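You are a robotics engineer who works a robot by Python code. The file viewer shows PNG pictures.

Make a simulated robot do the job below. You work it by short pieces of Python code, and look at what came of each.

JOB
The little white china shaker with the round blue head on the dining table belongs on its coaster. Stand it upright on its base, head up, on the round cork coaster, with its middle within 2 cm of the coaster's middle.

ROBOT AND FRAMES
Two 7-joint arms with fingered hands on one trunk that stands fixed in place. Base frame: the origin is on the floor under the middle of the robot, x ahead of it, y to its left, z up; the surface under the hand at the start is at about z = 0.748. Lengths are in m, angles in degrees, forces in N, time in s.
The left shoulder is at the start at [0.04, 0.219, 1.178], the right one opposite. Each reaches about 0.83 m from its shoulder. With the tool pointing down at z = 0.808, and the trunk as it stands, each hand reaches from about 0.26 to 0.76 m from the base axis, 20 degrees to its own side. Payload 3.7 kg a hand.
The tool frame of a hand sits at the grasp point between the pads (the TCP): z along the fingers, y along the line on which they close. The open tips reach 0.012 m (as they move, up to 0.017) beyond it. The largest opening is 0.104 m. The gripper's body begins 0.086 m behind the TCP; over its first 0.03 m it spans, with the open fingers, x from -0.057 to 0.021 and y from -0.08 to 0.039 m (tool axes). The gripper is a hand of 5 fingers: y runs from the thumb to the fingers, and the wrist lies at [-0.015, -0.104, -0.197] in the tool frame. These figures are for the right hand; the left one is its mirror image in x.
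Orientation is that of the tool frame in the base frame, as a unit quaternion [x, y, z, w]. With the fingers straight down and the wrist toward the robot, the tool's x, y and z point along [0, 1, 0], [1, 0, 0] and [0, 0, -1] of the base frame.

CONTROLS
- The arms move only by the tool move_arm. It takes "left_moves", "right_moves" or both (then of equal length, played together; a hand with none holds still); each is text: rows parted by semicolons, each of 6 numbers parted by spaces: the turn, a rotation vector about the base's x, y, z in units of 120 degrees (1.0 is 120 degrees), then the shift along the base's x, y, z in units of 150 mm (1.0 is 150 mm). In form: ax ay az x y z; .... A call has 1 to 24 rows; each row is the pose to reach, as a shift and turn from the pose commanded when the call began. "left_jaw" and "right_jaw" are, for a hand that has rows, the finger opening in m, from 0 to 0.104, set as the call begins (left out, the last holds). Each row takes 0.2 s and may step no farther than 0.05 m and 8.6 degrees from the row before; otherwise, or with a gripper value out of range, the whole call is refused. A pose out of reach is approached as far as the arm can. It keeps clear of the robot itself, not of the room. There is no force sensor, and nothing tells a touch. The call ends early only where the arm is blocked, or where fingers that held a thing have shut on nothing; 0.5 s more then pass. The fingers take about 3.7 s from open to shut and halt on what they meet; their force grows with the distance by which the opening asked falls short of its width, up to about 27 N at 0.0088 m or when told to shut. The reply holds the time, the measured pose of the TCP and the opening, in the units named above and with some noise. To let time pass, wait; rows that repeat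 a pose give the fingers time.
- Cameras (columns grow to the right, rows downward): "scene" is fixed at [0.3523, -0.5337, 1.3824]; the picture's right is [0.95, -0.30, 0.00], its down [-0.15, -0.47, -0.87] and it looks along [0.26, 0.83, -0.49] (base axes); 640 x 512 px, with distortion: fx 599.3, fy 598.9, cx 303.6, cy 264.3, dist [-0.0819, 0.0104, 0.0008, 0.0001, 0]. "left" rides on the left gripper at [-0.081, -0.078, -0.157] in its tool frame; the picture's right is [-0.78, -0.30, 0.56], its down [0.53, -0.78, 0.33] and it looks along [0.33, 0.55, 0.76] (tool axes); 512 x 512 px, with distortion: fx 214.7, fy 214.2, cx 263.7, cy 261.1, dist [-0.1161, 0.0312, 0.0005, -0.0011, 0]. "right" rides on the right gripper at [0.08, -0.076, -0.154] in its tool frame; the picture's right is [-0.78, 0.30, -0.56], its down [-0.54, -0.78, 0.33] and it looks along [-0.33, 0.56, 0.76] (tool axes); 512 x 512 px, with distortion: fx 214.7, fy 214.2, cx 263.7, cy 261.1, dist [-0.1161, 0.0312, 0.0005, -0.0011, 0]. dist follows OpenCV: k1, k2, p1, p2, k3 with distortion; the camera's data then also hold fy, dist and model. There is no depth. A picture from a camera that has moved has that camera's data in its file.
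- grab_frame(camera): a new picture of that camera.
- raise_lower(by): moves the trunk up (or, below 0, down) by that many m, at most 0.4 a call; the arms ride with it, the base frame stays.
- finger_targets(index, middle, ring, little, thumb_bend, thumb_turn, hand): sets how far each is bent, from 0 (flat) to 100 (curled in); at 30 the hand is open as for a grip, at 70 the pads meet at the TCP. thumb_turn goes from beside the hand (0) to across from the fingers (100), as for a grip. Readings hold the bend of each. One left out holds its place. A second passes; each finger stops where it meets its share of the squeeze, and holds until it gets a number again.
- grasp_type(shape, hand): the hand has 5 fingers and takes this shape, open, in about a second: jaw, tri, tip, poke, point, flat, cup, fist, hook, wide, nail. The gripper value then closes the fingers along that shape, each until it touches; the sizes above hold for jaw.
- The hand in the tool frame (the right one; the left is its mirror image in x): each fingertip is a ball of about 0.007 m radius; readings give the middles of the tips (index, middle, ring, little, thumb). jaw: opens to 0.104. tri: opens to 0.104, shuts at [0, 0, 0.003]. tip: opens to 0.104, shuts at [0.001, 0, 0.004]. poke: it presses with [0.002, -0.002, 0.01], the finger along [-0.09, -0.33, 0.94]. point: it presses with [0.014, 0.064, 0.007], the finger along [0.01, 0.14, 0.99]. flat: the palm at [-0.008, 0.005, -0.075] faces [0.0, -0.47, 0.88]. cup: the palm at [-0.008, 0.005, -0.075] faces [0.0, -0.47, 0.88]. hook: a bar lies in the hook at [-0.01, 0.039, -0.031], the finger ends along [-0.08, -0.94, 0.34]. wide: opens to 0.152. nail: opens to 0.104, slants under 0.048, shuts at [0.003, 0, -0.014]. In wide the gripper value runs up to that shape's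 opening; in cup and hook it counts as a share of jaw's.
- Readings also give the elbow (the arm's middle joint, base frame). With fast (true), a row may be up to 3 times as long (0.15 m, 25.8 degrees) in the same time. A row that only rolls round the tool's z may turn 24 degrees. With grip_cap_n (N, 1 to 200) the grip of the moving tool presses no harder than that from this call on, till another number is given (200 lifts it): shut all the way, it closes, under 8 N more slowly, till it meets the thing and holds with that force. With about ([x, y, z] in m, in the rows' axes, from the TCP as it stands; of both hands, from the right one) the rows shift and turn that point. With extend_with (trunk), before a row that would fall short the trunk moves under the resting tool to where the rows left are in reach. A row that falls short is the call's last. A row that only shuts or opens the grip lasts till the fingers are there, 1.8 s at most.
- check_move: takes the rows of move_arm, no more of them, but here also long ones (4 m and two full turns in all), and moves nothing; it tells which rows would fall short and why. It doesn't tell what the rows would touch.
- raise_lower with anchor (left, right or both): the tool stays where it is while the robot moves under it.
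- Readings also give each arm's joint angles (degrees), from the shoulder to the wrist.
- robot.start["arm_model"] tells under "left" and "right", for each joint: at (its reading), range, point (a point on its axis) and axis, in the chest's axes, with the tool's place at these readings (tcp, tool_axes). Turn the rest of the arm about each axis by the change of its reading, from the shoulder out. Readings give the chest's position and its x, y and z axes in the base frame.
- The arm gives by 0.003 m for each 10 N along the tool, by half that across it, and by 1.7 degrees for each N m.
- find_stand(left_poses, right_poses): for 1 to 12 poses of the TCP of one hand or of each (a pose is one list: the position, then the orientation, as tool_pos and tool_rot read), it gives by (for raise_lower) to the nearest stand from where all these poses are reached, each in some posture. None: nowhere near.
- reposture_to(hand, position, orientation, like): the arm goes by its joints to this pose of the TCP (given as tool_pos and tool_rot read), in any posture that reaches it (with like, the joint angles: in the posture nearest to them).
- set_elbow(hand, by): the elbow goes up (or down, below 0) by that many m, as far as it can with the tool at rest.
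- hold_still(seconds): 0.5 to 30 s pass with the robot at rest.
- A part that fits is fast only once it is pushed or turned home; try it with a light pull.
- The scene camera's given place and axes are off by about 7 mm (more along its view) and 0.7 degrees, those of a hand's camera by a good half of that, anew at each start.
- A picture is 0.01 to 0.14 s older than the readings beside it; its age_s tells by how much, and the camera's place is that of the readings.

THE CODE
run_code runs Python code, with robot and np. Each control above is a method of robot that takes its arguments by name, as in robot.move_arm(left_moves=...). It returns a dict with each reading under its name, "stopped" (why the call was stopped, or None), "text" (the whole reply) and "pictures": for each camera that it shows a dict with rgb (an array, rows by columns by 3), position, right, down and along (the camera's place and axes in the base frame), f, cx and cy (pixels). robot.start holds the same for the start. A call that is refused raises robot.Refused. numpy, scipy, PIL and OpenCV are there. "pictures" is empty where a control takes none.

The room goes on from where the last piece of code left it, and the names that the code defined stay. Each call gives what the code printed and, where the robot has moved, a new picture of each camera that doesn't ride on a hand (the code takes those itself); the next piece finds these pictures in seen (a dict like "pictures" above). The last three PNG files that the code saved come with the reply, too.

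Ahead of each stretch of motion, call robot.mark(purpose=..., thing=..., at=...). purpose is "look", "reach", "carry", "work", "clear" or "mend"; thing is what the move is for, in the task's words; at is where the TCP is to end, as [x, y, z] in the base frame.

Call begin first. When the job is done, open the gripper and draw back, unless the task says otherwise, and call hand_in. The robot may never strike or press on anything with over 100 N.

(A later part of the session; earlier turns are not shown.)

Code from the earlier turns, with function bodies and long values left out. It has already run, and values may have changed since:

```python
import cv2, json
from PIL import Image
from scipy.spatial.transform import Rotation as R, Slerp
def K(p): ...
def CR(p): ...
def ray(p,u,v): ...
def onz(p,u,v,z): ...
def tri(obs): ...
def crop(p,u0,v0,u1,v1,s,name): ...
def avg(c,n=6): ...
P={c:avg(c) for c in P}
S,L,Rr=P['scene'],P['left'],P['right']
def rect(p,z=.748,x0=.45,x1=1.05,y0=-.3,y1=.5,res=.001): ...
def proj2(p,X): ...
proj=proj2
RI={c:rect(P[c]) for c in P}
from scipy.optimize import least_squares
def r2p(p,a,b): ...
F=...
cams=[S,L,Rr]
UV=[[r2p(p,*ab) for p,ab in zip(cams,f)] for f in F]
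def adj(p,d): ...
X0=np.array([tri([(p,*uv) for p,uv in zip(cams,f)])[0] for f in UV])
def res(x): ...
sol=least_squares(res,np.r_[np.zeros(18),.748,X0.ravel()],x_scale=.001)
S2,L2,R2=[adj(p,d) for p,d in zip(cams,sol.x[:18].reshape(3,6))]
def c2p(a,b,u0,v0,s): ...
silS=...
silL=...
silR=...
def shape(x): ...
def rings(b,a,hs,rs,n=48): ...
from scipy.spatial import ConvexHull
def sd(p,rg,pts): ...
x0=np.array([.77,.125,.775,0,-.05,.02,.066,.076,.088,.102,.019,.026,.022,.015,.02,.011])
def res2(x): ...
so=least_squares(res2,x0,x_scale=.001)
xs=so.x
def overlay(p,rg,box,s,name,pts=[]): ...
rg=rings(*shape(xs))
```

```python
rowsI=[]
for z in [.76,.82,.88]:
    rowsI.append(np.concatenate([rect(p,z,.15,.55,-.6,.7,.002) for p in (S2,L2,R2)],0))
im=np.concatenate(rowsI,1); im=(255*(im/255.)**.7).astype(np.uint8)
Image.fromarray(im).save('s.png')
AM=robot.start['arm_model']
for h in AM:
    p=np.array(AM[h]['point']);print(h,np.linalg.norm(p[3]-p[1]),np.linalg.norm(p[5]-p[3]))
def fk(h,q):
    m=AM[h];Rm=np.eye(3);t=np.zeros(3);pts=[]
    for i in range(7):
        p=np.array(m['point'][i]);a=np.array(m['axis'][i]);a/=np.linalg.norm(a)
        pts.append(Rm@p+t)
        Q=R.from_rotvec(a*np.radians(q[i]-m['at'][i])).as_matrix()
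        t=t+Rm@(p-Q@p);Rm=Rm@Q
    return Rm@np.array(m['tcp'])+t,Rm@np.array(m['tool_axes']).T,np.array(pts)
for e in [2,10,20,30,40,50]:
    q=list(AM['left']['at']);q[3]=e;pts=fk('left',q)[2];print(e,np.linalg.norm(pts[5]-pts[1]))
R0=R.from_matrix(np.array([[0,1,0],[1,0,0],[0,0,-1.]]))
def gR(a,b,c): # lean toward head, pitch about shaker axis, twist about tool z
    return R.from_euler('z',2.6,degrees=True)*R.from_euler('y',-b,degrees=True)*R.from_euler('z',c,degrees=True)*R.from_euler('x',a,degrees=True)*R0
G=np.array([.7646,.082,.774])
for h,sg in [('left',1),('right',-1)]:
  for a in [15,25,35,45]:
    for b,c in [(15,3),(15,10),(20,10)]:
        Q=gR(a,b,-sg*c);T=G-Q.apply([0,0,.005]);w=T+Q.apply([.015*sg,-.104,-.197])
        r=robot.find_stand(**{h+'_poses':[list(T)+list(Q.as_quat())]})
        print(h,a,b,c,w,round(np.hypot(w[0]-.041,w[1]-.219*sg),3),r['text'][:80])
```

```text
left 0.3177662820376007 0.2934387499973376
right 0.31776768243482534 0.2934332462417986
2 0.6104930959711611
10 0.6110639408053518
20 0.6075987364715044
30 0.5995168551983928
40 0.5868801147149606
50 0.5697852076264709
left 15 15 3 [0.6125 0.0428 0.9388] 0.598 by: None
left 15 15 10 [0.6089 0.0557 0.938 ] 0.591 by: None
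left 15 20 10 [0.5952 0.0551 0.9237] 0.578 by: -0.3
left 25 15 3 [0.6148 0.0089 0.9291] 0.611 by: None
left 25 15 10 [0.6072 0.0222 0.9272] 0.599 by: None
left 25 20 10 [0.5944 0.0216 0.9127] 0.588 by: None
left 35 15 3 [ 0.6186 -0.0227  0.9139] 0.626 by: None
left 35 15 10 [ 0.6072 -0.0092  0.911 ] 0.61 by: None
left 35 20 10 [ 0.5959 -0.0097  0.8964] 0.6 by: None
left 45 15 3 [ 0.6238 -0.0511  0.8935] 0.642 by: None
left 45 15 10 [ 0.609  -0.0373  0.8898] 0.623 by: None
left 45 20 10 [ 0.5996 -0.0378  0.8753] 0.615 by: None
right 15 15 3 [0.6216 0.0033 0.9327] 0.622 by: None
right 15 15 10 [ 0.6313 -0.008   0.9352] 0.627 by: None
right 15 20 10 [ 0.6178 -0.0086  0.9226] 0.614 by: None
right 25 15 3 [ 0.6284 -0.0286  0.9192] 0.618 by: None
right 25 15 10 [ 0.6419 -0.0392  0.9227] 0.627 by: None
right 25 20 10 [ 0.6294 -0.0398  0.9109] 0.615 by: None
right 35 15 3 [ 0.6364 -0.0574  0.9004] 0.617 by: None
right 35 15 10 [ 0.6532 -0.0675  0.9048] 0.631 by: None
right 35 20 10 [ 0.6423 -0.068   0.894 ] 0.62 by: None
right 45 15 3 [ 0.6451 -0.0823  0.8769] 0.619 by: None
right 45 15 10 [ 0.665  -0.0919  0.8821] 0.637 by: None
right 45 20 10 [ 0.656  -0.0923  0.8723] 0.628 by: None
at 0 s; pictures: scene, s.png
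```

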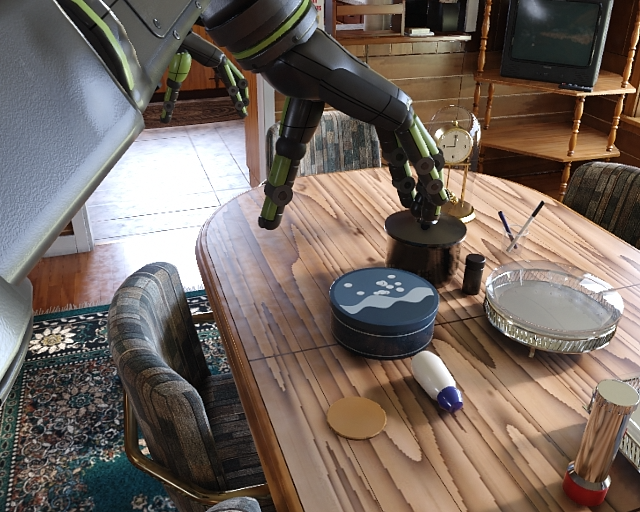

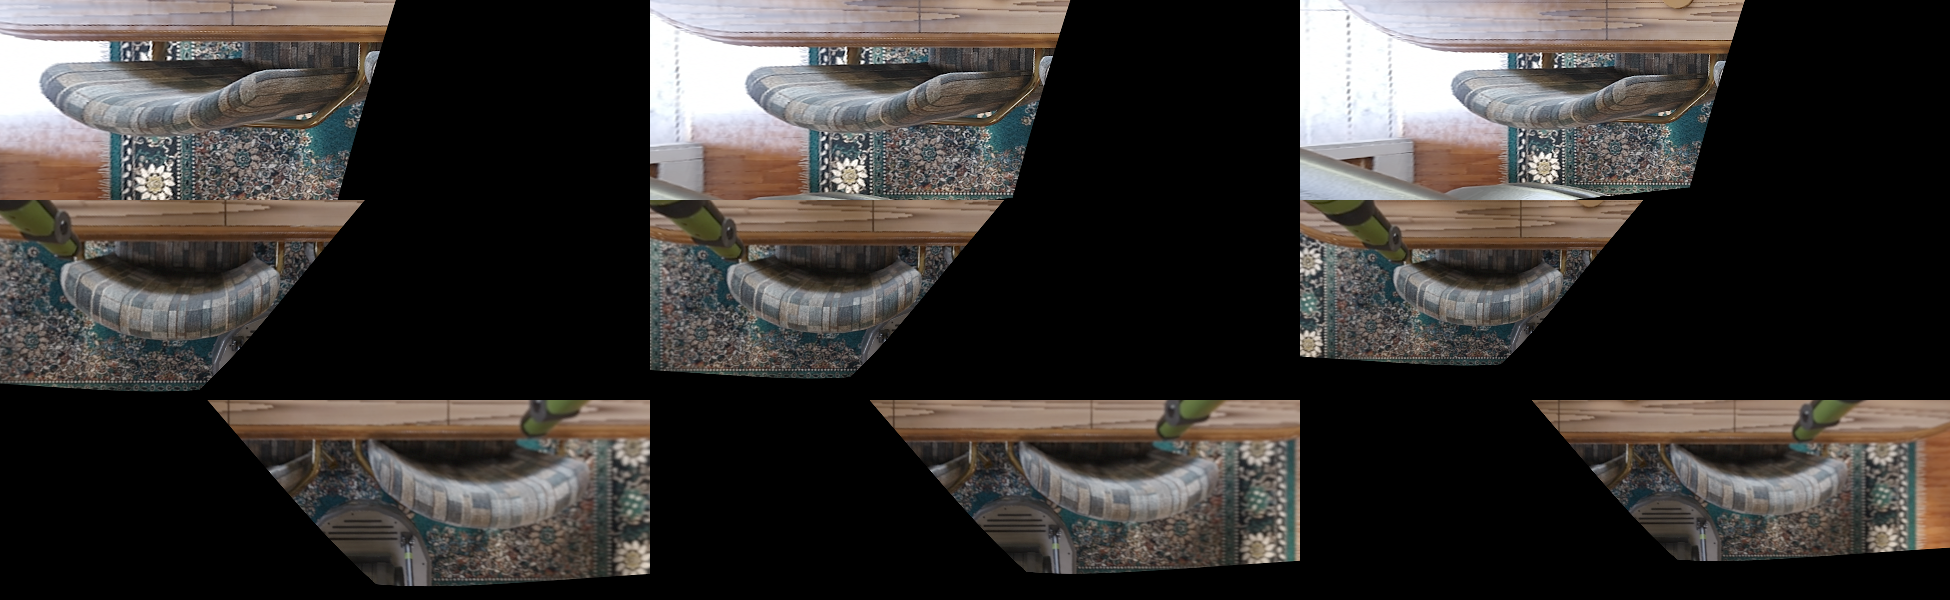

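```python
st=robot.start
def rowstr(p0,Q0,poses):
    return '; '.join(' '.join('%.5f'%v for v in np.r_[np.degrees((Q*Q0.inv()).as_rotvec())/120,(np.array(p)-p0)/.15]) for p,Q in poses)
cur={h:(np.array(st[h+'_tool_pos']),R.from_quat(st[h+'_tool_rot'])) for h in ['left','right']}
for h,sg,lst in [('left',1,[(0,15,10),(0,20,10),(0,30,10),(10,20,10),(15,15,10),(15,20,10),(20,25,10),(25,20,10),(25,25,10),(25,30,10),(25,35,10),(25,25,20)]),('right',-1,[(30,20,-5),(30,25,-5),(30,30,-5)])]:
    for a,b,c in lst:
        Q=gR(a,b,-sg*c);T=G-Q.apply([0,0,.005]);w=T+Q.apply([.015*sg,-.104,-.197])
        r=robot.find_stand(**{h+'_poses':[list(T)+list(Q.as_quat())]})
        r2=robot.check_move(**{h+'_moves':rowstr(*cur[h],[(T,Q)])})
        print(h,a,b,c,w,round(np.hypot(w[0]-.041,w[1]-.219*sg),3),r['text'][:80],'|',r2['text'])
```

```text
left 0 15 10 [0.6146 0.1081 0.9433] 0.584 by: None | left hand would fall short: row 1 (row 1: joint 1, 2 at its end (1 is at the shoulder); short by 0.249 m and 8.0 degrees; the last pose is in reach with the trunk moved by -0.05 m; with extend_with the robot looks for a place from which the rows are in reach)
left fingertips at the last pose, as now bent (base frame): [[0.818, 0.067, 0.791], [0.821, 0.084, 0.791], [0.823, 0.101, 0.796], [0.817, 0.116, 0.814], [0.706, 0.088, 0.762]]
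left 0 20 10 [0.6004 0.1074 0.9297] 0.57 by: -0.2 | left hand would fall short: row 1 (row 1: joint 1, 2 at its end (1 is at the shoulder); short by 0.246 m and 10.0 degrees; the last pose is in reach with the trunk moved by -0.05 m; with extend_with the robot looks for a place from which the rows are in reach)
left fingertips at the last pose, as now bent (base frame): [[0.816, 0.067, 0.795], [0.819, 0.084, 0.796], [0.821, 0.101, 0.801], [0.813, 0.115, 0.819], [0.707, 0.088, 0.757]]
left 0 30 10 [0.5759 0.1063 0.899 ] 0.547 by: -0.3 | left hand would fall short: row 1 (row 1: joint 1, 2 at its end (1 is at the shoulder); short by 0.244 m and 14.0 degrees; the last pose is in reach with the trunk moved by -0.15 m; with extend_with the robot looks for a place from which the rows are in reach)
left fingertips at the last pose, as now bent (base frame): [[0.812, 0.067, 0.804], [0.815, 0.084, 0.805], [0.815, 0.1, 0.811], [0.805, 0.115, 0.827], [0.711, 0.089, 0.748]]
left 10 20 10 [0.5964 0.0724 0.9271] 0.574 by: -0.2 | left hand would fall short: row 1 (row 1: joint 1, 2 at its end (1 is at the shoulder); short by 0.256 m and 11.0 degrees; the last pose is in reach with the trunk moved by -0.05 m; with extend_with the robot looks for a place from which the rows are in reach)
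left fingertips at the last pose, as now bent (base frame): [[0.816, 0.067, 0.794], [0.819, 0.084, 0.798], [0.819, 0.099, 0.805], [0.81, 0.111, 0.825], [0.707, 0.088, 0.757]]
left 15 15 10 [0.6089 0.0557 0.938 ] 0.591 by: None | left hand would fall short: row 1 (row 1: joint 1, 2 at its end (1 is at the shoulder); short by 0.263 m and 12.0 degrees; the last pose is in reach with the trunk moved by -0.1 m; with extend_with the robot looks for a place from which the rows are in reach)
left fingertips at the last pose, as now bent (base frame): [[0.818, 0.067, 0.789], [0.82, 0.083, 0.793], [0.821, 0.098, 0.802], [0.813, 0.108, 0.824], [0.706, 0.088, 0.762]]
left 15 20 10 [0.5952 0.0551 0.9237] 0.578 by: -0.3 | left hand would fall short: row 1 (row 1: joint 1, 2 at its end (1 is at the shoulder); short by 0.262 m and 13.0 degrees; the last pose is in reach with the trunk moved by -0.05 m; with extend_with the robot looks for a place from which the rows are in reach)
left fingertips at the last pose, as now bent (base frame): [[0.817, 0.067, 0.794], [0.818, 0.083, 0.798], [0.818, 0.098, 0.807], [0.809, 0.108, 0.828], [0.707, 0.088, 0.757]]
left 20 25 10 [0.5826 0.0376 0.9034] 0.571 by: -0.2 | left hand would fall short: row 1 (row 1: joint 1, 2 at its end (1 is at the shoulder); short by 0.267 m and 17.0 degrees; the last pose is in reach with the trunk moved by -0.1 m; with extend_with the robot looks for a place from which the rows are in reach)
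left fingertips at the last pose, as now bent (base frame): [[0.815, 0.067, 0.798], [0.816, 0.083, 0.804], [0.814, 0.097, 0.814], [0.802, 0.104, 0.834], [0.709, 0.087, 0.752]]
left 25 20 10 [0.5944 0.0216 0.9127] 0.588 by: None | left hand would fall short: row 1 (row 1: joint 1, 2 at its end (1 is at the shoulder); short by 0.274 m and 18.0 degrees; the last pose is in reach with the trunk moved by -0.1 m; with extend_with the robot looks for a place from which the rows are in reach)
left fingertips at the last pose, as now bent (base frame): [[0.817, 0.067, 0.793], [0.818, 0.082, 0.8], [0.816, 0.096, 0.811], [0.806, 0.101, 0.833], [0.707, 0.087, 0.757]]
left 25 25 10 [0.583  0.0211 0.8971] 0.577 by: -0.3 | left hand would fall short: row 1 (row 1: joint 1, 2 at its end (1 is at the shoulder); short by 0.273 m and 19.0 degrees; the last pose is in reach with the trunk moved by -0.1 m; with extend_with the robot looks for a place from which the rows are in reach)
left fingertips at the last pose, as now bent (base frame): [[0.815, 0.067, 0.797], [0.815, 0.082, 0.805], [0.813, 0.095, 0.816], [0.801, 0.101, 0.836], [0.709, 0.087, 0.752]]
left 25 30 10 [0.573  0.0206 0.8806] 0.568 by: -0.3 | left hand would fall short: row 1 (row 1: joint 1, 2 at its end (1 is at the shoulder); short by 0.274 m and 21.0 degrees; the last pose is in reach with the trunk moved by -0.1 m; with extend_with the robot looks for a place from which the rows are in reach)
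left fingertips at the last pose, as now bent (base frame): [[0.813, 0.067, 0.802], [0.812, 0.082, 0.809], [0.809, 0.095, 0.82], [0.795, 0.101, 0.839], [0.711, 0.087, 0.747]]
left 25 35 10 [0.5644 0.0202 0.8633] 0.56 by: -0.3 | left hand would fall short: row 1 (row 1: joint 1, 2 at its end (1 is at the shoulder); short by 0.274 m and 23.0 degrees; the last pose is in reach with the trunk moved by -0.1 m; with extend_with the robot looks for a place from which the rows are in reach)
left fingertips at the last pose, as now bent (base frame): [[0.81, 0.067, 0.806], [0.809, 0.082, 0.813], [0.805, 0.095, 0.824], [0.79, 0.1, 0.842], [0.714, 0.087, 0.743]]
left 25 25 20 [0.5754 0.0415 0.894 ] 0.563 by: -0.3 | left hand would fall short: row 1 (row 1: joint 1, 2 at its end (1 is at the shoulder); short by 0.268 m and 20.0 degrees; the last pose is in reach with the trunk moved by -0.05 m; with extend_with the robot looks for a place from which the rows are in reach)
left fingertips at the last pose, as now bent (base frame): [[0.812, 0.057, 0.796], [0.815, 0.072, 0.804], [0.815, 0.084, 0.816], [0.803, 0.09, 0.837], [0.711, 0.097, 0.753]]
right 30 20 -5 [ 0.6056 -0.0298  0.8925] 0.595 by: None | right hand would fall short: row 1 (row 1: the arm is stretched; short by 0.06 m and 4.0 degrees; the last pose is in reach with the trunk moved by -0.15 m; with extend_with the robot looks for a place from which the rows are in reach)
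right fingertips at the last pose, as now bent (base frame): [[0.817, 0.083, 0.799], [0.821, 0.069, 0.79], [0.822, 0.052, 0.784], [0.816, 0.03, 0.792], [0.708, 0.083, 0.756]]
right 30 25 -5 [ 0.5959 -0.0303  0.8778] 0.586 by: None | right hand would fall short: row 1 (row 1: the arm is stretched; short by 0.055 m and 4.0 degrees; the last pose is in reach with the trunk moved by -0.15 m; with extend_with the robot looks for a place from which the rows are in reach)
right fingertips at the last pose, as now bent (base frame): [[0.815, 0.083, 0.803], [0.82, 0.069, 0.794], [0.821, 0.052, 0.789], [0.815, 0.03, 0.796], [0.71, 0.083, 0.751]]
right 30 30 -5 [ 0.5875 -0.0306  0.8622] 0.578 by: -0.3 | right hand would fall short: row 1 (row 1: joint 5 at its end (1 is at the shoulder); short by 0.123 m and 11.0 degrees; the last pose is in reach with the trunk moved by -0.15 m; with extend_with the robot looks for a place from which the rows are in reach)
right fingertips at the last pose, as now bent (base frame): [[0.812, 0.083, 0.807], [0.818, 0.069, 0.799], [0.82, 0.052, 0.794], [0.813, 0.03, 0.8], [0.712, 0.083, 0.747]]
at 0 s; pictures: scene
```

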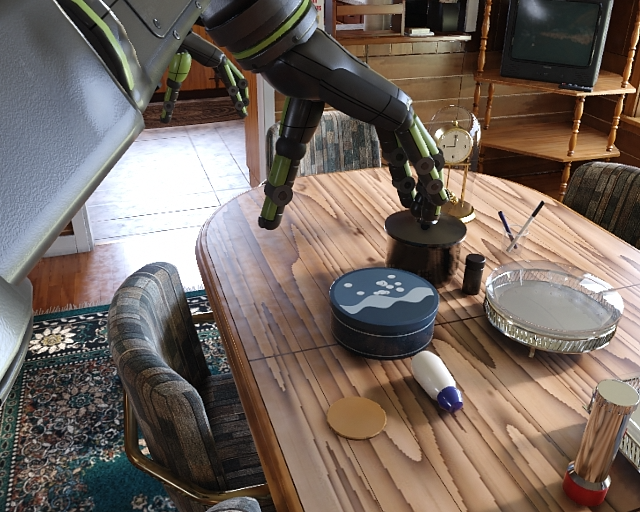

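```python
CH=np.array(st['chest position']);CA=np.array(st['chest axes']).T
def FK(q,dz=0,h='left'):
    p,M,pts=fk(h,q);o=CH+[0,0,dz];return CA@p+o,R.from_matrix(CA@M),pts@CA.T+o
lo,hi=np.array(AM['left']['range']).T
def IK(T,Q,q0,dz=0,w=1e-5):
    def f(q):
        p,M,_=FK(q,dz);return np.r_[p-T,.2*(M*Q.inv()).as_rotvec(),w*(q-q0)]
    s=least_squares(f,np.clip(q0,lo+1,hi-1),bounds=(lo,hi));return s.x,np.linalg.norm(s.fun[:6])
Qg=gR(23,19,-10);app=R.from_euler('z',2.6,degrees=True).apply([np.sin(np.radians(19)),0,-np.cos(np.radians(19))])
Tg=G-Qg.apply([0,0,.007]);Tp=Tg-.075*app;DZ=-.16
q0=np.array(st['left_joint angles']);rng=np.random.default_rng(0);out=[]
for i in range(60):
    q,e=IK(Tp,Qg,rng.uniform(lo,hi),DZ)
    if e<.001:
        path=[FK(q0+(q-q0)*t) for t in np.linspace(0,1,21)]
        pp=np.array([a[0] for a in path]);ln=np.linalg.norm(np.diff(pp,axis=0),axis=1).sum()
        rot=sum((path[k+1][1]*path[k][1].inv()).magnitude() for k in range(20))
        out.append((ln,np.degrees(rot),q,FK(q,DZ)[2][3],pp[:,2].min()))
out.sort(key=lambda a:a[0]+a[1]/300)
for o in out[:25]:print(round(o[0],3),round(o[1]),o[2].round(),o[3],round(o[4],3))
print(Tp,Tg,np.linalg.norm(Tp-[0,0,DZ]-cur['left'][0]))
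```

```text
0.934 100 [ 78.   4. -71.  52.  14. -69.  40.] [0.3534 0.2205 0.961 ] 0.837
0.955 95 [ 73.   1. -58.  52.   4. -70.  33.] [0.3476 0.2081 0.936 ] 0.841
0.966 92 [ 71.  -1. -51.  52.  -1. -70.  30.] [0.3441 0.2    0.9252] 0.842
0.905 116 [ 91.   5. -98.  52.  35. -64.  53.] [0.3585 0.2263 1.0195] 0.826
1.007 88 [ 65.  -8. -32.  52. -17. -69.  19.] [0.3307 0.1667 0.8988] 0.845
1.03 88 [ 62. -12. -22.  52. -25. -67.  14.] [0.3231 0.1469 0.8912] 0.846
0.907 131 [  99.    2. -118.   52.   50.  -57.   61.] [0.3559 0.2134 1.0594] 0.814
1.045 89 [ 61. -14. -16.  52. -30. -66.  11.] [0.3185 0.1345 0.8886] 0.846
1.046 89 [ 61. -14. -16.  52. -30. -66.  11.] [0.3184 0.1343 0.8886] 0.846
0.914 136 [ 102.    1. -125.   52.   55.  -55.   64.] [0.3536 0.2054 1.0725] 0.808
1.065 91 [ 61. -18.  -9.  52. -35. -64.   8.] [0.3129 0.1194 0.8876] 0.848
0.925 142 [ 104.   -1. -131.   52.   60.  -52.   66.] [0.3509 0.1962 1.0839] 0.802
0.928 143 [ 105.   -2. -133.   52.   61.  -51.   67.] [0.3501 0.1936 1.0867] 0.801
1.101 96 [ 60. -23.   2.  52. -44. -60.   3.] [0.3045 0.0957 0.8905] 0.85
1.101 96 [ 60. -23.   2.  52. -44. -60.   3.] [0.3045 0.0957 0.8905] 0.85
0.967 156 [ 109.   -7. -147.   52.   73.  -44.   70.] [0.3421 0.169  1.1059] 0.785
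0.967 156 [ 109.   -7. -147.   52.   73.  -44.   70.] [0.3421 0.169  1.1059] 0.785
0.936 178 [  61.  -17.  -10.   52.  145.   64. -172.] [0.3135 0.121  0.8876] 0.976
1.074 396 [  79.    4.  -73.   52. -164.   69. -139.] [0.3543 0.2222 0.9658] 0.932
1.086 396 [  84.    5.  -83.   52. -156.   67. -134.] [0.357  0.2267 0.9868] 0.929
1.143 396 [  95.    4. -107.   52. -138.   61. -123.] [0.358  0.2223 1.0377] 0.918
1.201 397 [ 102.    1. -124.   52. -125.   55. -116.] [0.3538 0.206  1.0717] 0.905
1.236 397 [ 105.   -2. -134.   52. -118.   51. -113.] [0.3498 0.1927 1.0878] 0.894
1.238 397 [ 105.   -2. -134.   52. -118.   50. -113.] [0.3496 0.1922 1.0883] 0.894
1.287 397 [ 109.   -7. -147.   52. -107.   44. -110.] [0.3421 0.1691 1.1059] 0.876
[0.7378 0.0781 0.8509] [0.7622 0.0792 0.7799] 0.4158344449045018
at 0 s; pictures: none, as the robot has not moved
```

```python
qn=np.array([84,5,-83,52,24,-67,46.])
Tp0=Tp-[0,0,DZ]
for T,fr in [(Tp0,1),(Tp0+[0,0,.05],1),(np.array([.65,.2,1.08]),.7),(np.array([.58,.28,1.1]),.4),(np.array([.52,.33,1.13]),.1)]:
  Q=Slerp([0,1],R.concatenate([cur['left'][1],Qg]))(fr)
  for seed in [qn,np.array([60,10,-50,70,10,-70,30.])]:
    q,e=IK(T,Q,seed)
    path=[FK(q0+(q-q0)*t) for t in np.linspace(0,1,11)];pp=np.array([a[0] for a in path])
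    d=(T-pp[0]);d/=np.linalg.norm(d);dev=np.linalg.norm(np.cross(pp-pp[0],d),axis=1).max()
    print(T,q.round(),'elbow',path[-1][2][3],'len',round(np.linalg.norm(np.diff(pp,axis=0),axis=1).sum()+np.linalg.norm(T-Tp0),3),'dev',round(dev,3),'minz',pp[:,2].min().round(3))
    if fr==1 and seed is qn:print(pp)
```

```text
[0.7378 0.0781 1.0109] [ 84.   5. -83.  52.  24. -67.  46.] elbow [0.357  0.2267 1.1472] len 0.912 dev 0.287 minz 0.836
[[0.4728 0.3714 1.137 ]
 [0.4717 0.4634 1.1137]
 [0.4682 0.5224 1.0602]
 [0.4755 0.5401 0.9894]
 [0.4992 0.5168 0.9189]
 [0.5366 0.4605 0.8646]
 [0.5814 0.384  0.8361]
 [0.6272 0.3003 0.8367]
 [0.6705 0.2196 0.8662]
 [0.7088 0.146  0.9242]
 [0.7378 0.0781 1.0109]]
[0.7378 0.0781 1.0109] [ 72.   0. -54.  52.   1. -70.  31.] elbow [0.3459 0.204  1.0902] len 0.956 dev 0.302 minz 0.843
[0.7378 0.0781 1.0609] [ 88.   5. -81.  52.  27. -70.  42.] elbow [0.3585 0.2263 1.1725] len 0.949 dev 0.271 minz 0.866
[[0.4728 0.3714 1.137 ]
 [0.4714 0.4623 1.1178]
 [0.4686 0.5203 1.0685]
 [0.478  0.5372 1.0022]
 [0.5047 0.5135 0.937 ]
 [0.5453 0.457  0.8885]
 [0.5924 0.3802 0.8663]
 [0.6389 0.2964 0.8731]
 [0.6805 0.2159 0.9082]
 [0.7149 0.1435 0.9708]
 [0.7378 0.0781 1.0609]]
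[0.7378 0.0781 1.0609] [ 77.  -0. -53.  52.   4. -74.  28.] elbow [0.3521 0.202  1.1163] len 0.994 dev 0.288 minz 0.875
[0.65 0.2  1.08] [ 88.  34. -75.  88.  40. -80.  43.] elbow [0.3141 0.3811 1.1736] len 0.75 dev 0.172 minz 0.975
[0.65 0.2  1.08] [ 68.  23. -42.  88.  19. -91.  23.] elbow [0.3214 0.3323 1.081 ] len 0.793 dev 0.192 minz 0.971
[0.58 0.28 1.1 ] [ 89.  52. -69. 100.  55. -83.  39.] elbow [0.2511 0.4572 1.1808] len 0.68 dev 0.12 minz 1.035
[0.58 0.28 1.1 ] [  64.   37.  -31.  100.   36. -100.   22.] elbow [0.2822 0.4019 1.0819] len 0.716 dev 0.137 minz 1.029
[0.52 0.33 1.13] [ 91.  63. -63. 103.  71. -87.  34.] elbow [0.2    0.4938 1.1901] len 0.657 dev 0.074 minz 1.08
[0.52 0.33 1.13] [  64.   45.  -19.  103.   50. -110.   22.] elbow [0.2563 0.437  1.0942] len 0.69 dev 0.088 minz 1.075
at 0 s; pictures: none, as the robot has not moved
```

```python
ax=np.array([np.sin(.046),-np.cos(.046),-.07]);ax/=np.linalg.norm(ax)
base=G-.053*ax
C=np.array([.626,.067,.7537])
def align(a,b):
    v=np.cross(a,b);return R.from_rotvec(v/np.linalg.norm(v)*np.arctan2(np.linalg.norm(v),a@b))
bt=Qg.inv().apply(base-Tg);at=Qg.inv().apply(ax);print(bt,at)
for yaw in [0,10,20,30,40]:
    Qp=R.from_euler('z',yaw,degrees=True)*align(ax,np.array([0,0,1.]))*Qg
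    T=C-Qp.apply(bt)
    for seed in [np.array([50,25,-50,70,-40,-60,40.]),np.array([30,10,-20,70,-40,-60,0.])]:
        q,e=IK(T,Qp,seed);pts=FK(q)[2]
        print(yaw,T,q.round(),round(e,4),'elbow',pts[3],'wrist',pts[5])
    print('  little',T+Qp.apply([.043,.03,-.012]),'palm',T+Qp.apply([.058,-.05,-.1]),T+Qp.apply([.058,.03,-.05]),'open finger',T+Qp.apply([.012,.074,0]), robot.find_stand(left_poses=[list(T)+list(Qp.as_quat())])['text'])
```

```text
[ 0.0495 -0.008   0.0242] [-0.9337  0.1514 -0.3244]
0 [0.6232 0.073  0.809 ] [ 27.  22. -42.  68.  12.   2.  94.] 0.0 elbow [0.1901 0.3257 0.9186] wrist [0.4481 0.208  0.8432]
0 [0.6232 0.073  0.809 ] [ 21. -16.  25.  68.  61. -43. -19.] 0.0 elbow [0.1686 0.1378 0.8987] wrist [0.4481 0.208  0.8431]
  little [0.6461 0.1099 0.7773] palm [0.5375 0.1606 0.7797] [0.6309 0.1477 0.7756] open finger [0.691 0.105 0.809] by: -0.1
10 [0.6222 0.0724 0.809 ] [ 17.  10. -23.  74.   3.  -6.  83.] 0.0 elbow [0.1496 0.264  0.8829] wrist [0.4263 0.175  0.8432]
10 [0.6222 0.0724 0.809 ] [ 16.   7. -19.  74.  28.  -7.  54.] 0.0 elbow [0.1449 0.2499 0.8795] wrist [0.4263 0.175  0.8432]
  little [0.6384 0.1127 0.7773] palm [0.5226 0.1438 0.7797] [0.6168 0.1474 0.7756] open finger [0.6834 0.1157 0.809 ] by: -0.1
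20 [0.6213 0.0717 0.809 ] [ 11.  -6.  -7.  76. -11.  -8.  78.] 0.0 elbow [0.1221 0.1833 0.873 ] wrist [0.4106 0.1387 0.8432]
20 [0.6213 0.0717 0.809 ] [ 11. -10.  -2.  76.  14.  -8.  48.] 0.0 elbow [0.1201 0.165  0.8752] wrist [0.4106 0.1387 0.8432]
  little [0.6302 0.1142 0.7773] palm [0.5109 0.1247 0.7797] [0.603  0.1446 0.7756] open finger [0.6741 0.1249 0.809 ] by: -0.1
30 [0.6206 0.0708 0.809 ] [ 10. -23.   9.  76. -28.  -3.  76.] 0.0 elbow [0.1123 0.0978 0.8932] wrist [0.4014 0.1002 0.8432]
30 [0.6206 0.0708 0.809 ] [ 10. -23.   9.  76. -28.  -3.  75.] 0.0001 elbow [0.1123 0.0978 0.8932] wrist [0.4014 0.1003 0.8432]
  little [0.622  0.1142 0.7773] palm [0.5026 0.1038 0.7797] [0.5899 0.1394 0.7756] open finger [0.6633 0.1324 0.809 ] by: -0.1
40 [0.62   0.0698 0.809 ] [ 21.   6. -43.  73. -63. -51. 160.] 0.0 elbow [0.1689 0.237  0.8879] wrist [0.3991 0.0606 0.8433]
40 [0.62   0.0698 0.809 ] [ 14.  -4. -26.  73. -75. -39. 154.] 0.0 elbow [0.1373 0.1887 0.8769] wrist [0.3991 0.0606 0.8433]
  little [0.6138 0.1128 0.7773] palm [0.4981 0.0818 0.7797] [0.5778 0.132  0.7756] open finger [0.6513 0.1379 0.809 ] by: -0.3
at 0 s; pictures: scene
```

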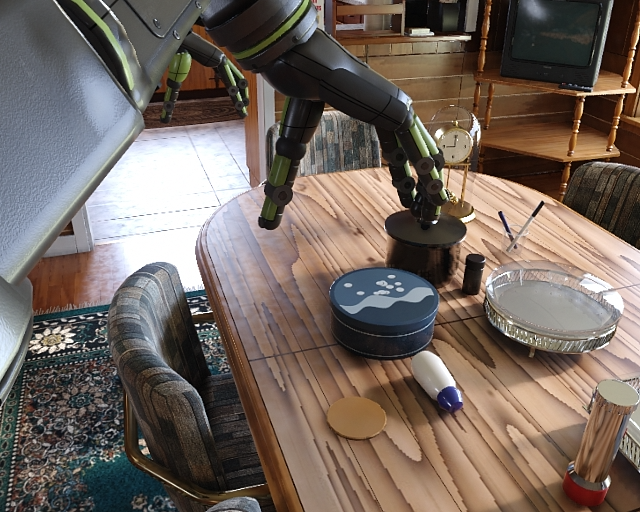

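```python
cols=[]
for z in [.80,.825,.85]:
    a=np.concatenate([rect(p,z,.25,.47,.08,.58,.001) for p in (S2,L2,R2)],0).copy()
    for y in np.arange(.1,.58,.05): cv2.line(a,(int((.58-y)*1000),0),(int((.58-y)*1000),a.shape[0]),(255,0,0),1)
    cols.append(a)
im=np.concatenate(cols,1); im=(255*(im/255.)**.7).astype(np.uint8)
Image.fromarray(im).resize((int(im.shape[1]*1.3),int(im.shape[0]*1.3)),Image.BICUBIC).save('s.png')
zs=np.arange(.74,.90,.003);sc=[]
def nrm(a):
    g=cv2.cvtColor(a,cv2.COLOR_RGB2GRAY).astype(np.float32);g=cv2.GaussianBlur(g,(0,0),1.5)-cv2.GaussianBlur(g,(0,0),8);return g
for z in zs:
    a,b=[nrm(rect(p,z,.25,.47,.08,.58,.001)) for p in (S2,L2)];B=lambda x:cv2.GaussianBlur(x,(0,0),12)
    sc.append(B(a*b)/np.sqrt(B(a*a)*B(b*b)+1e-6))
sc=np.array(sc)
for x,y in [(.39,.17),(.385,.19),(.375,.21),(.36,.24),(.35,.27),(.34,.3),(.335,.35),(.34,.4),(.36,.45)]:
    s=sc[:,int((.47-x)*1000),int((.58-y)*1000)];print(x,y,zs[s.argmax()].round(3),s.max().round(2))
for a,b,c in [(32,19,15),(36,20,15),(40,20,18)]:
  for dx in [0,.01]:
    Q=gR(a,b,-c);T=G+[dx,-.002,0]-Q.apply([0.003,0,.007]);w=T+Q.apply([.015,-.104,-.197])
    r2=robot.check_move(left_moves=rowstr(*cur['left'],[(T,Q)]))
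    print(a,b,c,w,round(np.hypot(w[0]-.041,w[1]-.219),3),'s',((w-base)@ax).round(3),r2['text'].split('degrees;')[1][:80])
```

```text
0.39 0.17 0.776 0.4
0.385 0.19 0.773 0.46
0.375 0.21 0.785 0.24
0.36 0.24 0.764 0.42
0.35 0.27 0.845 0.45
0.34 0.3 0.812 0.35
0.335 0.35 0.767 0.41
0.34 0.4 0.806 0.37
0.36 0.45 0.794 0.32
32 19 15 [0.5905 0.0044 0.9026] 0.59 s 0.113  the last pose is in reach with the trunk moved by -0.15 m; with extend_with the
32 19 15 [0.6005 0.0044 0.9026] 0.599 s 0.114  the last pose is in reach with the trunk moved by -0.15 m; with extend_with the
36 20 15 [ 0.5883 -0.0076  0.8916] 0.592 s 0.126  the last pose is in reach with the trunk moved by -0.15 m; with extend_with the
36 20 15 [ 0.5983 -0.0076  0.8916] 0.602 s 0.126  the last pose is in reach with the trunk moved by -0.2 m; with extend_with the 
40 20 18 [ 0.5842 -0.0121  0.8814] 0.59 s 0.131  the last pose is in reach with the trunk moved by -0.15 m; with extend_with the
40 20 18 [ 0.5942 -0.0121  0.8814] 0.599 s 0.131  the last pose is in reach with the trunk moved by -0.2 m; with extend_with the
at 0 s; pictures: scene, s.png
```

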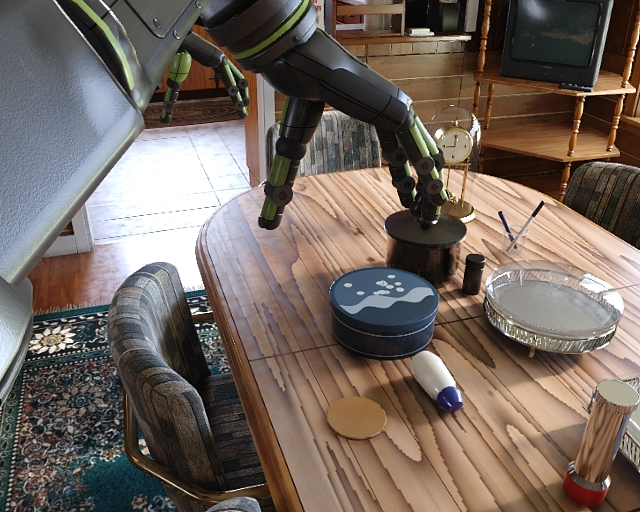

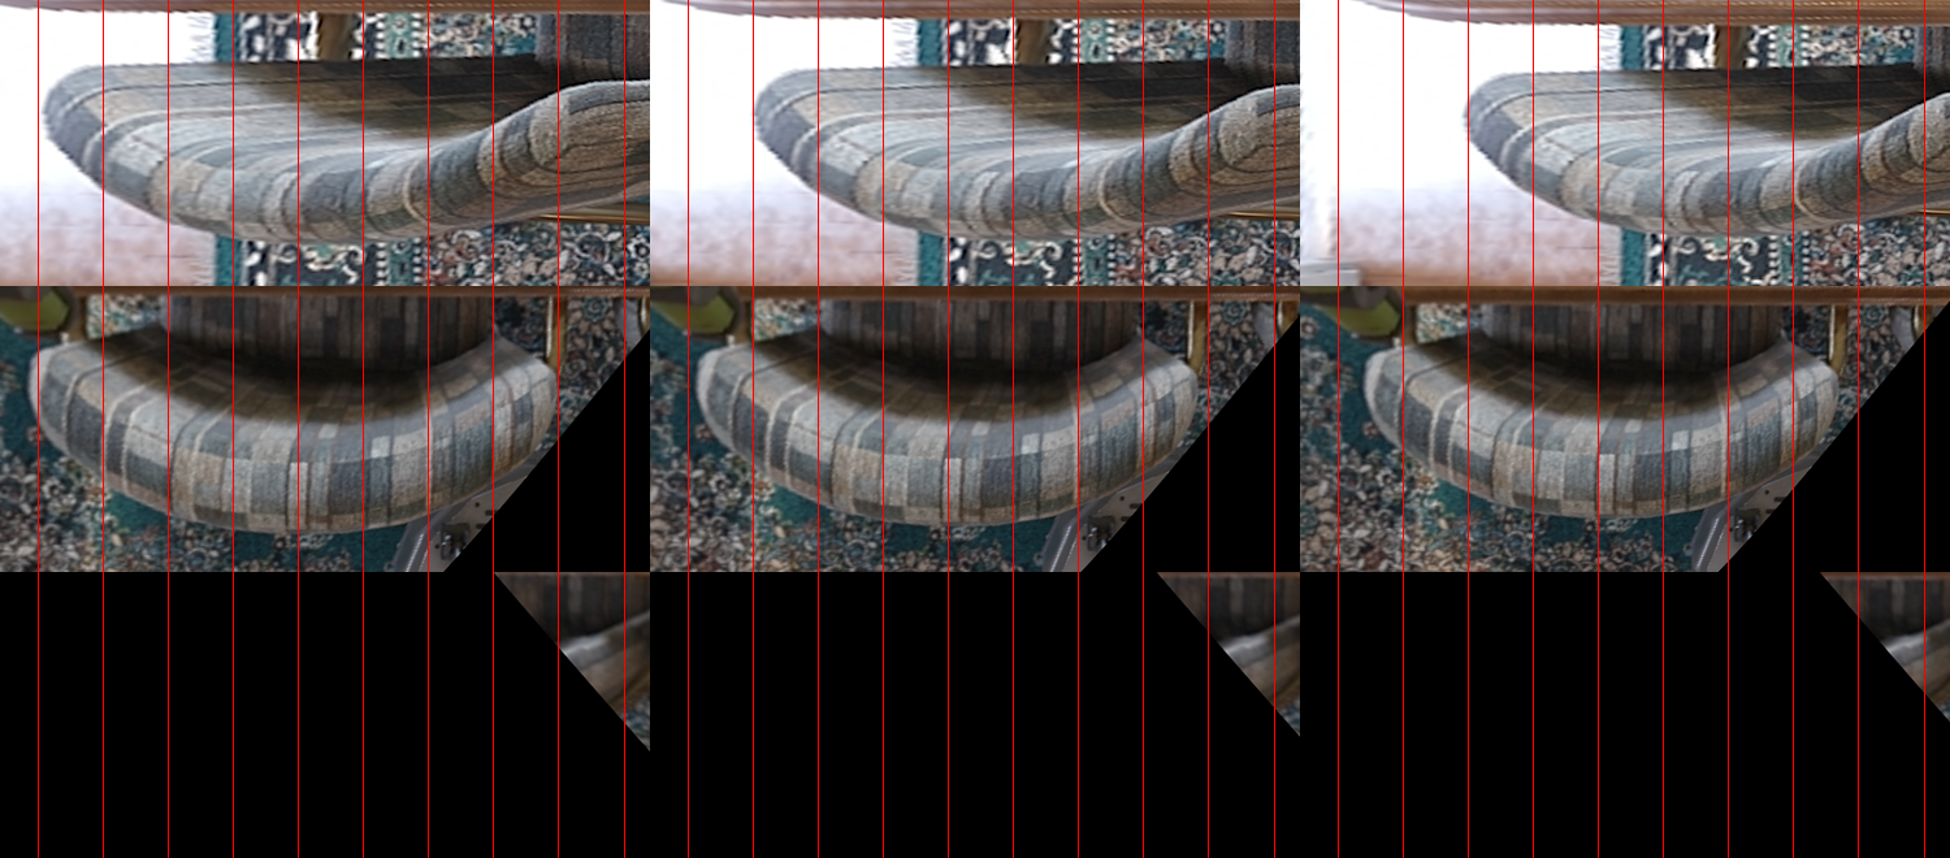

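```python
Qg=gR(32,19,-12);DZ=-.18
Tg=G+[0,-.001,0]-Qg.apply([0,0,.006]);Tp=Tg-.075*app;Tp0=Tp-[0,0,DZ]
T1=np.array([.57,.28,1.11]);Q1=Slerp([0,1],R.concatenate([cur['left'][1],Qg]))(.35)
q1,e=IK(T1,Q1,np.array([89,52,-69,100,55,-83,39.]));print(q1,e)
def show(r):
    global last;last=r
    print('stopped',r['stopped'],'t',r['clock'])
    for k in ['left_tool_pos','left_tool_rot','left_grip_width','left_bend','left_fingertips','left_joint angles','left_elbow','chest position','right_tool_pos']:print(' ',k,r.get(k))
robot.mark(purpose='reach',thing='white china shaker with the blue head',at=[float(v) for v in Tg])
r=robot.reposture_to(hand='left',position=[float(v) for v in T1],orientation=[float(v) for v in Q1.as_quat()],like=[float(v) for v in q1]);show(r)
print(r['text'][:300])
def line(p0,Q0,p1,Q1,n,ease=True):
    sl=Slerp([0,1],R.concatenate([Q0,Q1]));ts=np.arange(1,n+1)/n
    if ease: ts=.5*ts+.5*(ts*ts*(3-2*ts))
    return [(p0+(p1-p0)*t,sl(min(t,1))) for t in ts]
print(robot.check_move(left_moves=rowstr(T1,Q1,line(T1,Q1,Tp0,Qg,9)))['text'])
```

```text
[ 90.4237  51.7471 -69.1646 101.3374  55.528  -86.1359  38.9639] 1.2267057200532782e-07
stopped None t 4.7
  left_tool_pos [0.5697, 0.2799, 1.11]
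  left_tool_rot [0.71, 0.694, 0.117, -0.028]
  left_grip_width 0.1039
  left_bend [30.0, 30.0, 30.0, 30.0, 30.0, 97.0]
  left_fingertips [[-0.0056, 0.0577, 0.0028], [0.0117, 0.0596, 0.0043], [0.0282, 0.0601, 0.0001], [0.0429, 0.0562, -0.0183], [0.0004, -0.0594, 0.0017]]
  left_joint angles [88.9, 51.8, -67.6, 102.0, 54.8, -86.6, 38.9]
  left_elbow [0.2508, 0.4594, 1.1784]
  chest position [0.0032, 0.0003, 1.1832]
  right_tool_pos [0.5063, -0.1425, 1.1973]
clock: 4.7
left_tool_pos: [0.5697, 0.2799, 1.11]
left_tool_rot: [0.71, 0.694, 0.117, -0.028]
left_grip_width: 0.1039
left_shape: jaw
left_bend: [30.0, 30.0, 30.0, 30.0, 30.0, 97.0]
left_fingertips: [[-0.0056, 0.0577, 0.0028], [0.0117, 0.0596, 0.0043], [0.0282, 0.0601, 0.0001], [0.0429, 0.0562, -0.01
every row is in reach
left fingertips at the last pose, as now bent (base frame): [[0.794, 0.064, 1.042], [0.794, 0.078, 1.051], [0.793, 0.09, 1.064], [0.783, 0.093, 1.086], [0.684, 0.088, 1.009]]
at 5 s; pictures: scene
```

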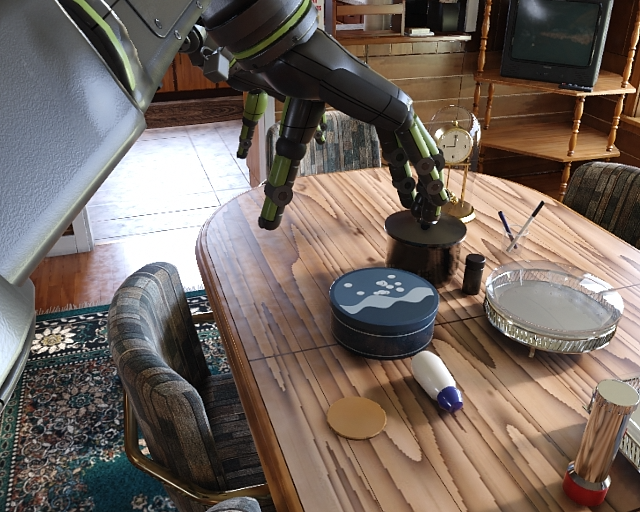

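```python
LA=avg('left',4)
cmd=[T1,Q1]
def go(poses,**kw):
    global cmd
    r=robot.move_arm(left_moves=rowstr(cmd[0],cmd[1],poses),**kw);show(r);cmd=list(poses[-1])
    print('  err',np.array(r['left_tool_pos'])-cmd[0],np.degrees((R.from_quat(r['left_tool_rot'])*cmd[1].inv()).as_rotvec()))
    return r
r=go(line(T1,Q1,Tp0,Qg,9),left_jaw=.074)
LB=avg('left',4)
if r['stopped'] is None and np.linalg.norm(np.array(r['left_tool_pos'])-Tp0)<.01 and r['left_elbow'][2]+DZ>.89:
    r=robot.raise_lower(by=DZ);show(r);cmd[0]=cmd[0]+[0,0,DZ]
LC=avg('left');SC=avg('scene');RC=avg('right')
Image.fromarray(LB['rgb']).resize((1024,1024),Image.BICUBIC).save('lb.png')
overlay(LC,rg,(0,0,512,512),2,'l.png');Image.fromarray(RC['rgb']).resize((1024,1024),Image.BICUBIC).save('r.png')
```

```text
stopped None t 7.7
  left_tool_pos [0.7388, 0.0769, 1.0294]
  left_tool_rot [0.689, 0.64, 0.332, -0.08]
  left_grip_width 0.0752
  left_bend [42.0, 42.0, 41.0, 42.0, 41.0, 99.0]
  left_fingertips [[-0.0066, 0.0436, 0.0046], [0.0112, 0.0439, 0.0047], [0.0272, 0.0447, 0.0003], [0.0419, 0.046, -0.0135], [0.0003, -0.0434, 0.0032]]
  left_joint angles [86.0, 1.5, -86.2, 49.9, 21.0, -71.4, 42.7]
  left_elbow [0.3564, 0.2069, 1.1537]
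  chest position [0.0028, -0.0014, 1.1793]
  right_tool_pos [0.5073, -0.145, 1.1967]
  err [ 0.0007  0.0002 -0.0001] [ 0.0515  0.2381 -0.1692]
stopped None t 10.4
  left_tool_pos [0.7372, 0.0766, 0.8494]
  left_tool_rot [0.689, 0.64, 0.332, -0.08]
  left_grip_width 0.0752
  left_bend [42.0, 42.0, 41.0, 42.0, 41.0, 99.0]
  left_fingertips [[-0.0066, 0.0436, 0.0046], [0.0112, 0.0439, 0.0047], [0.0272, 0.0447, 0.0003], [0.0419, 0.046, -0.0135], [0.0003, -0.0434, 0.0032]]
  left_joint angles [86.2, 1.2, -87.4, 49.1, 21.8, -70.7, 43.3]
  left_elbow [0.3553, 0.2046, 0.9786]
  chest position [0.0022, -0.0014, 1.0026]
  right_tool_pos [0.5051, -0.1445, 1.0167]
at 10 s; pictures: scene, lb.png, l.png, r.png
```

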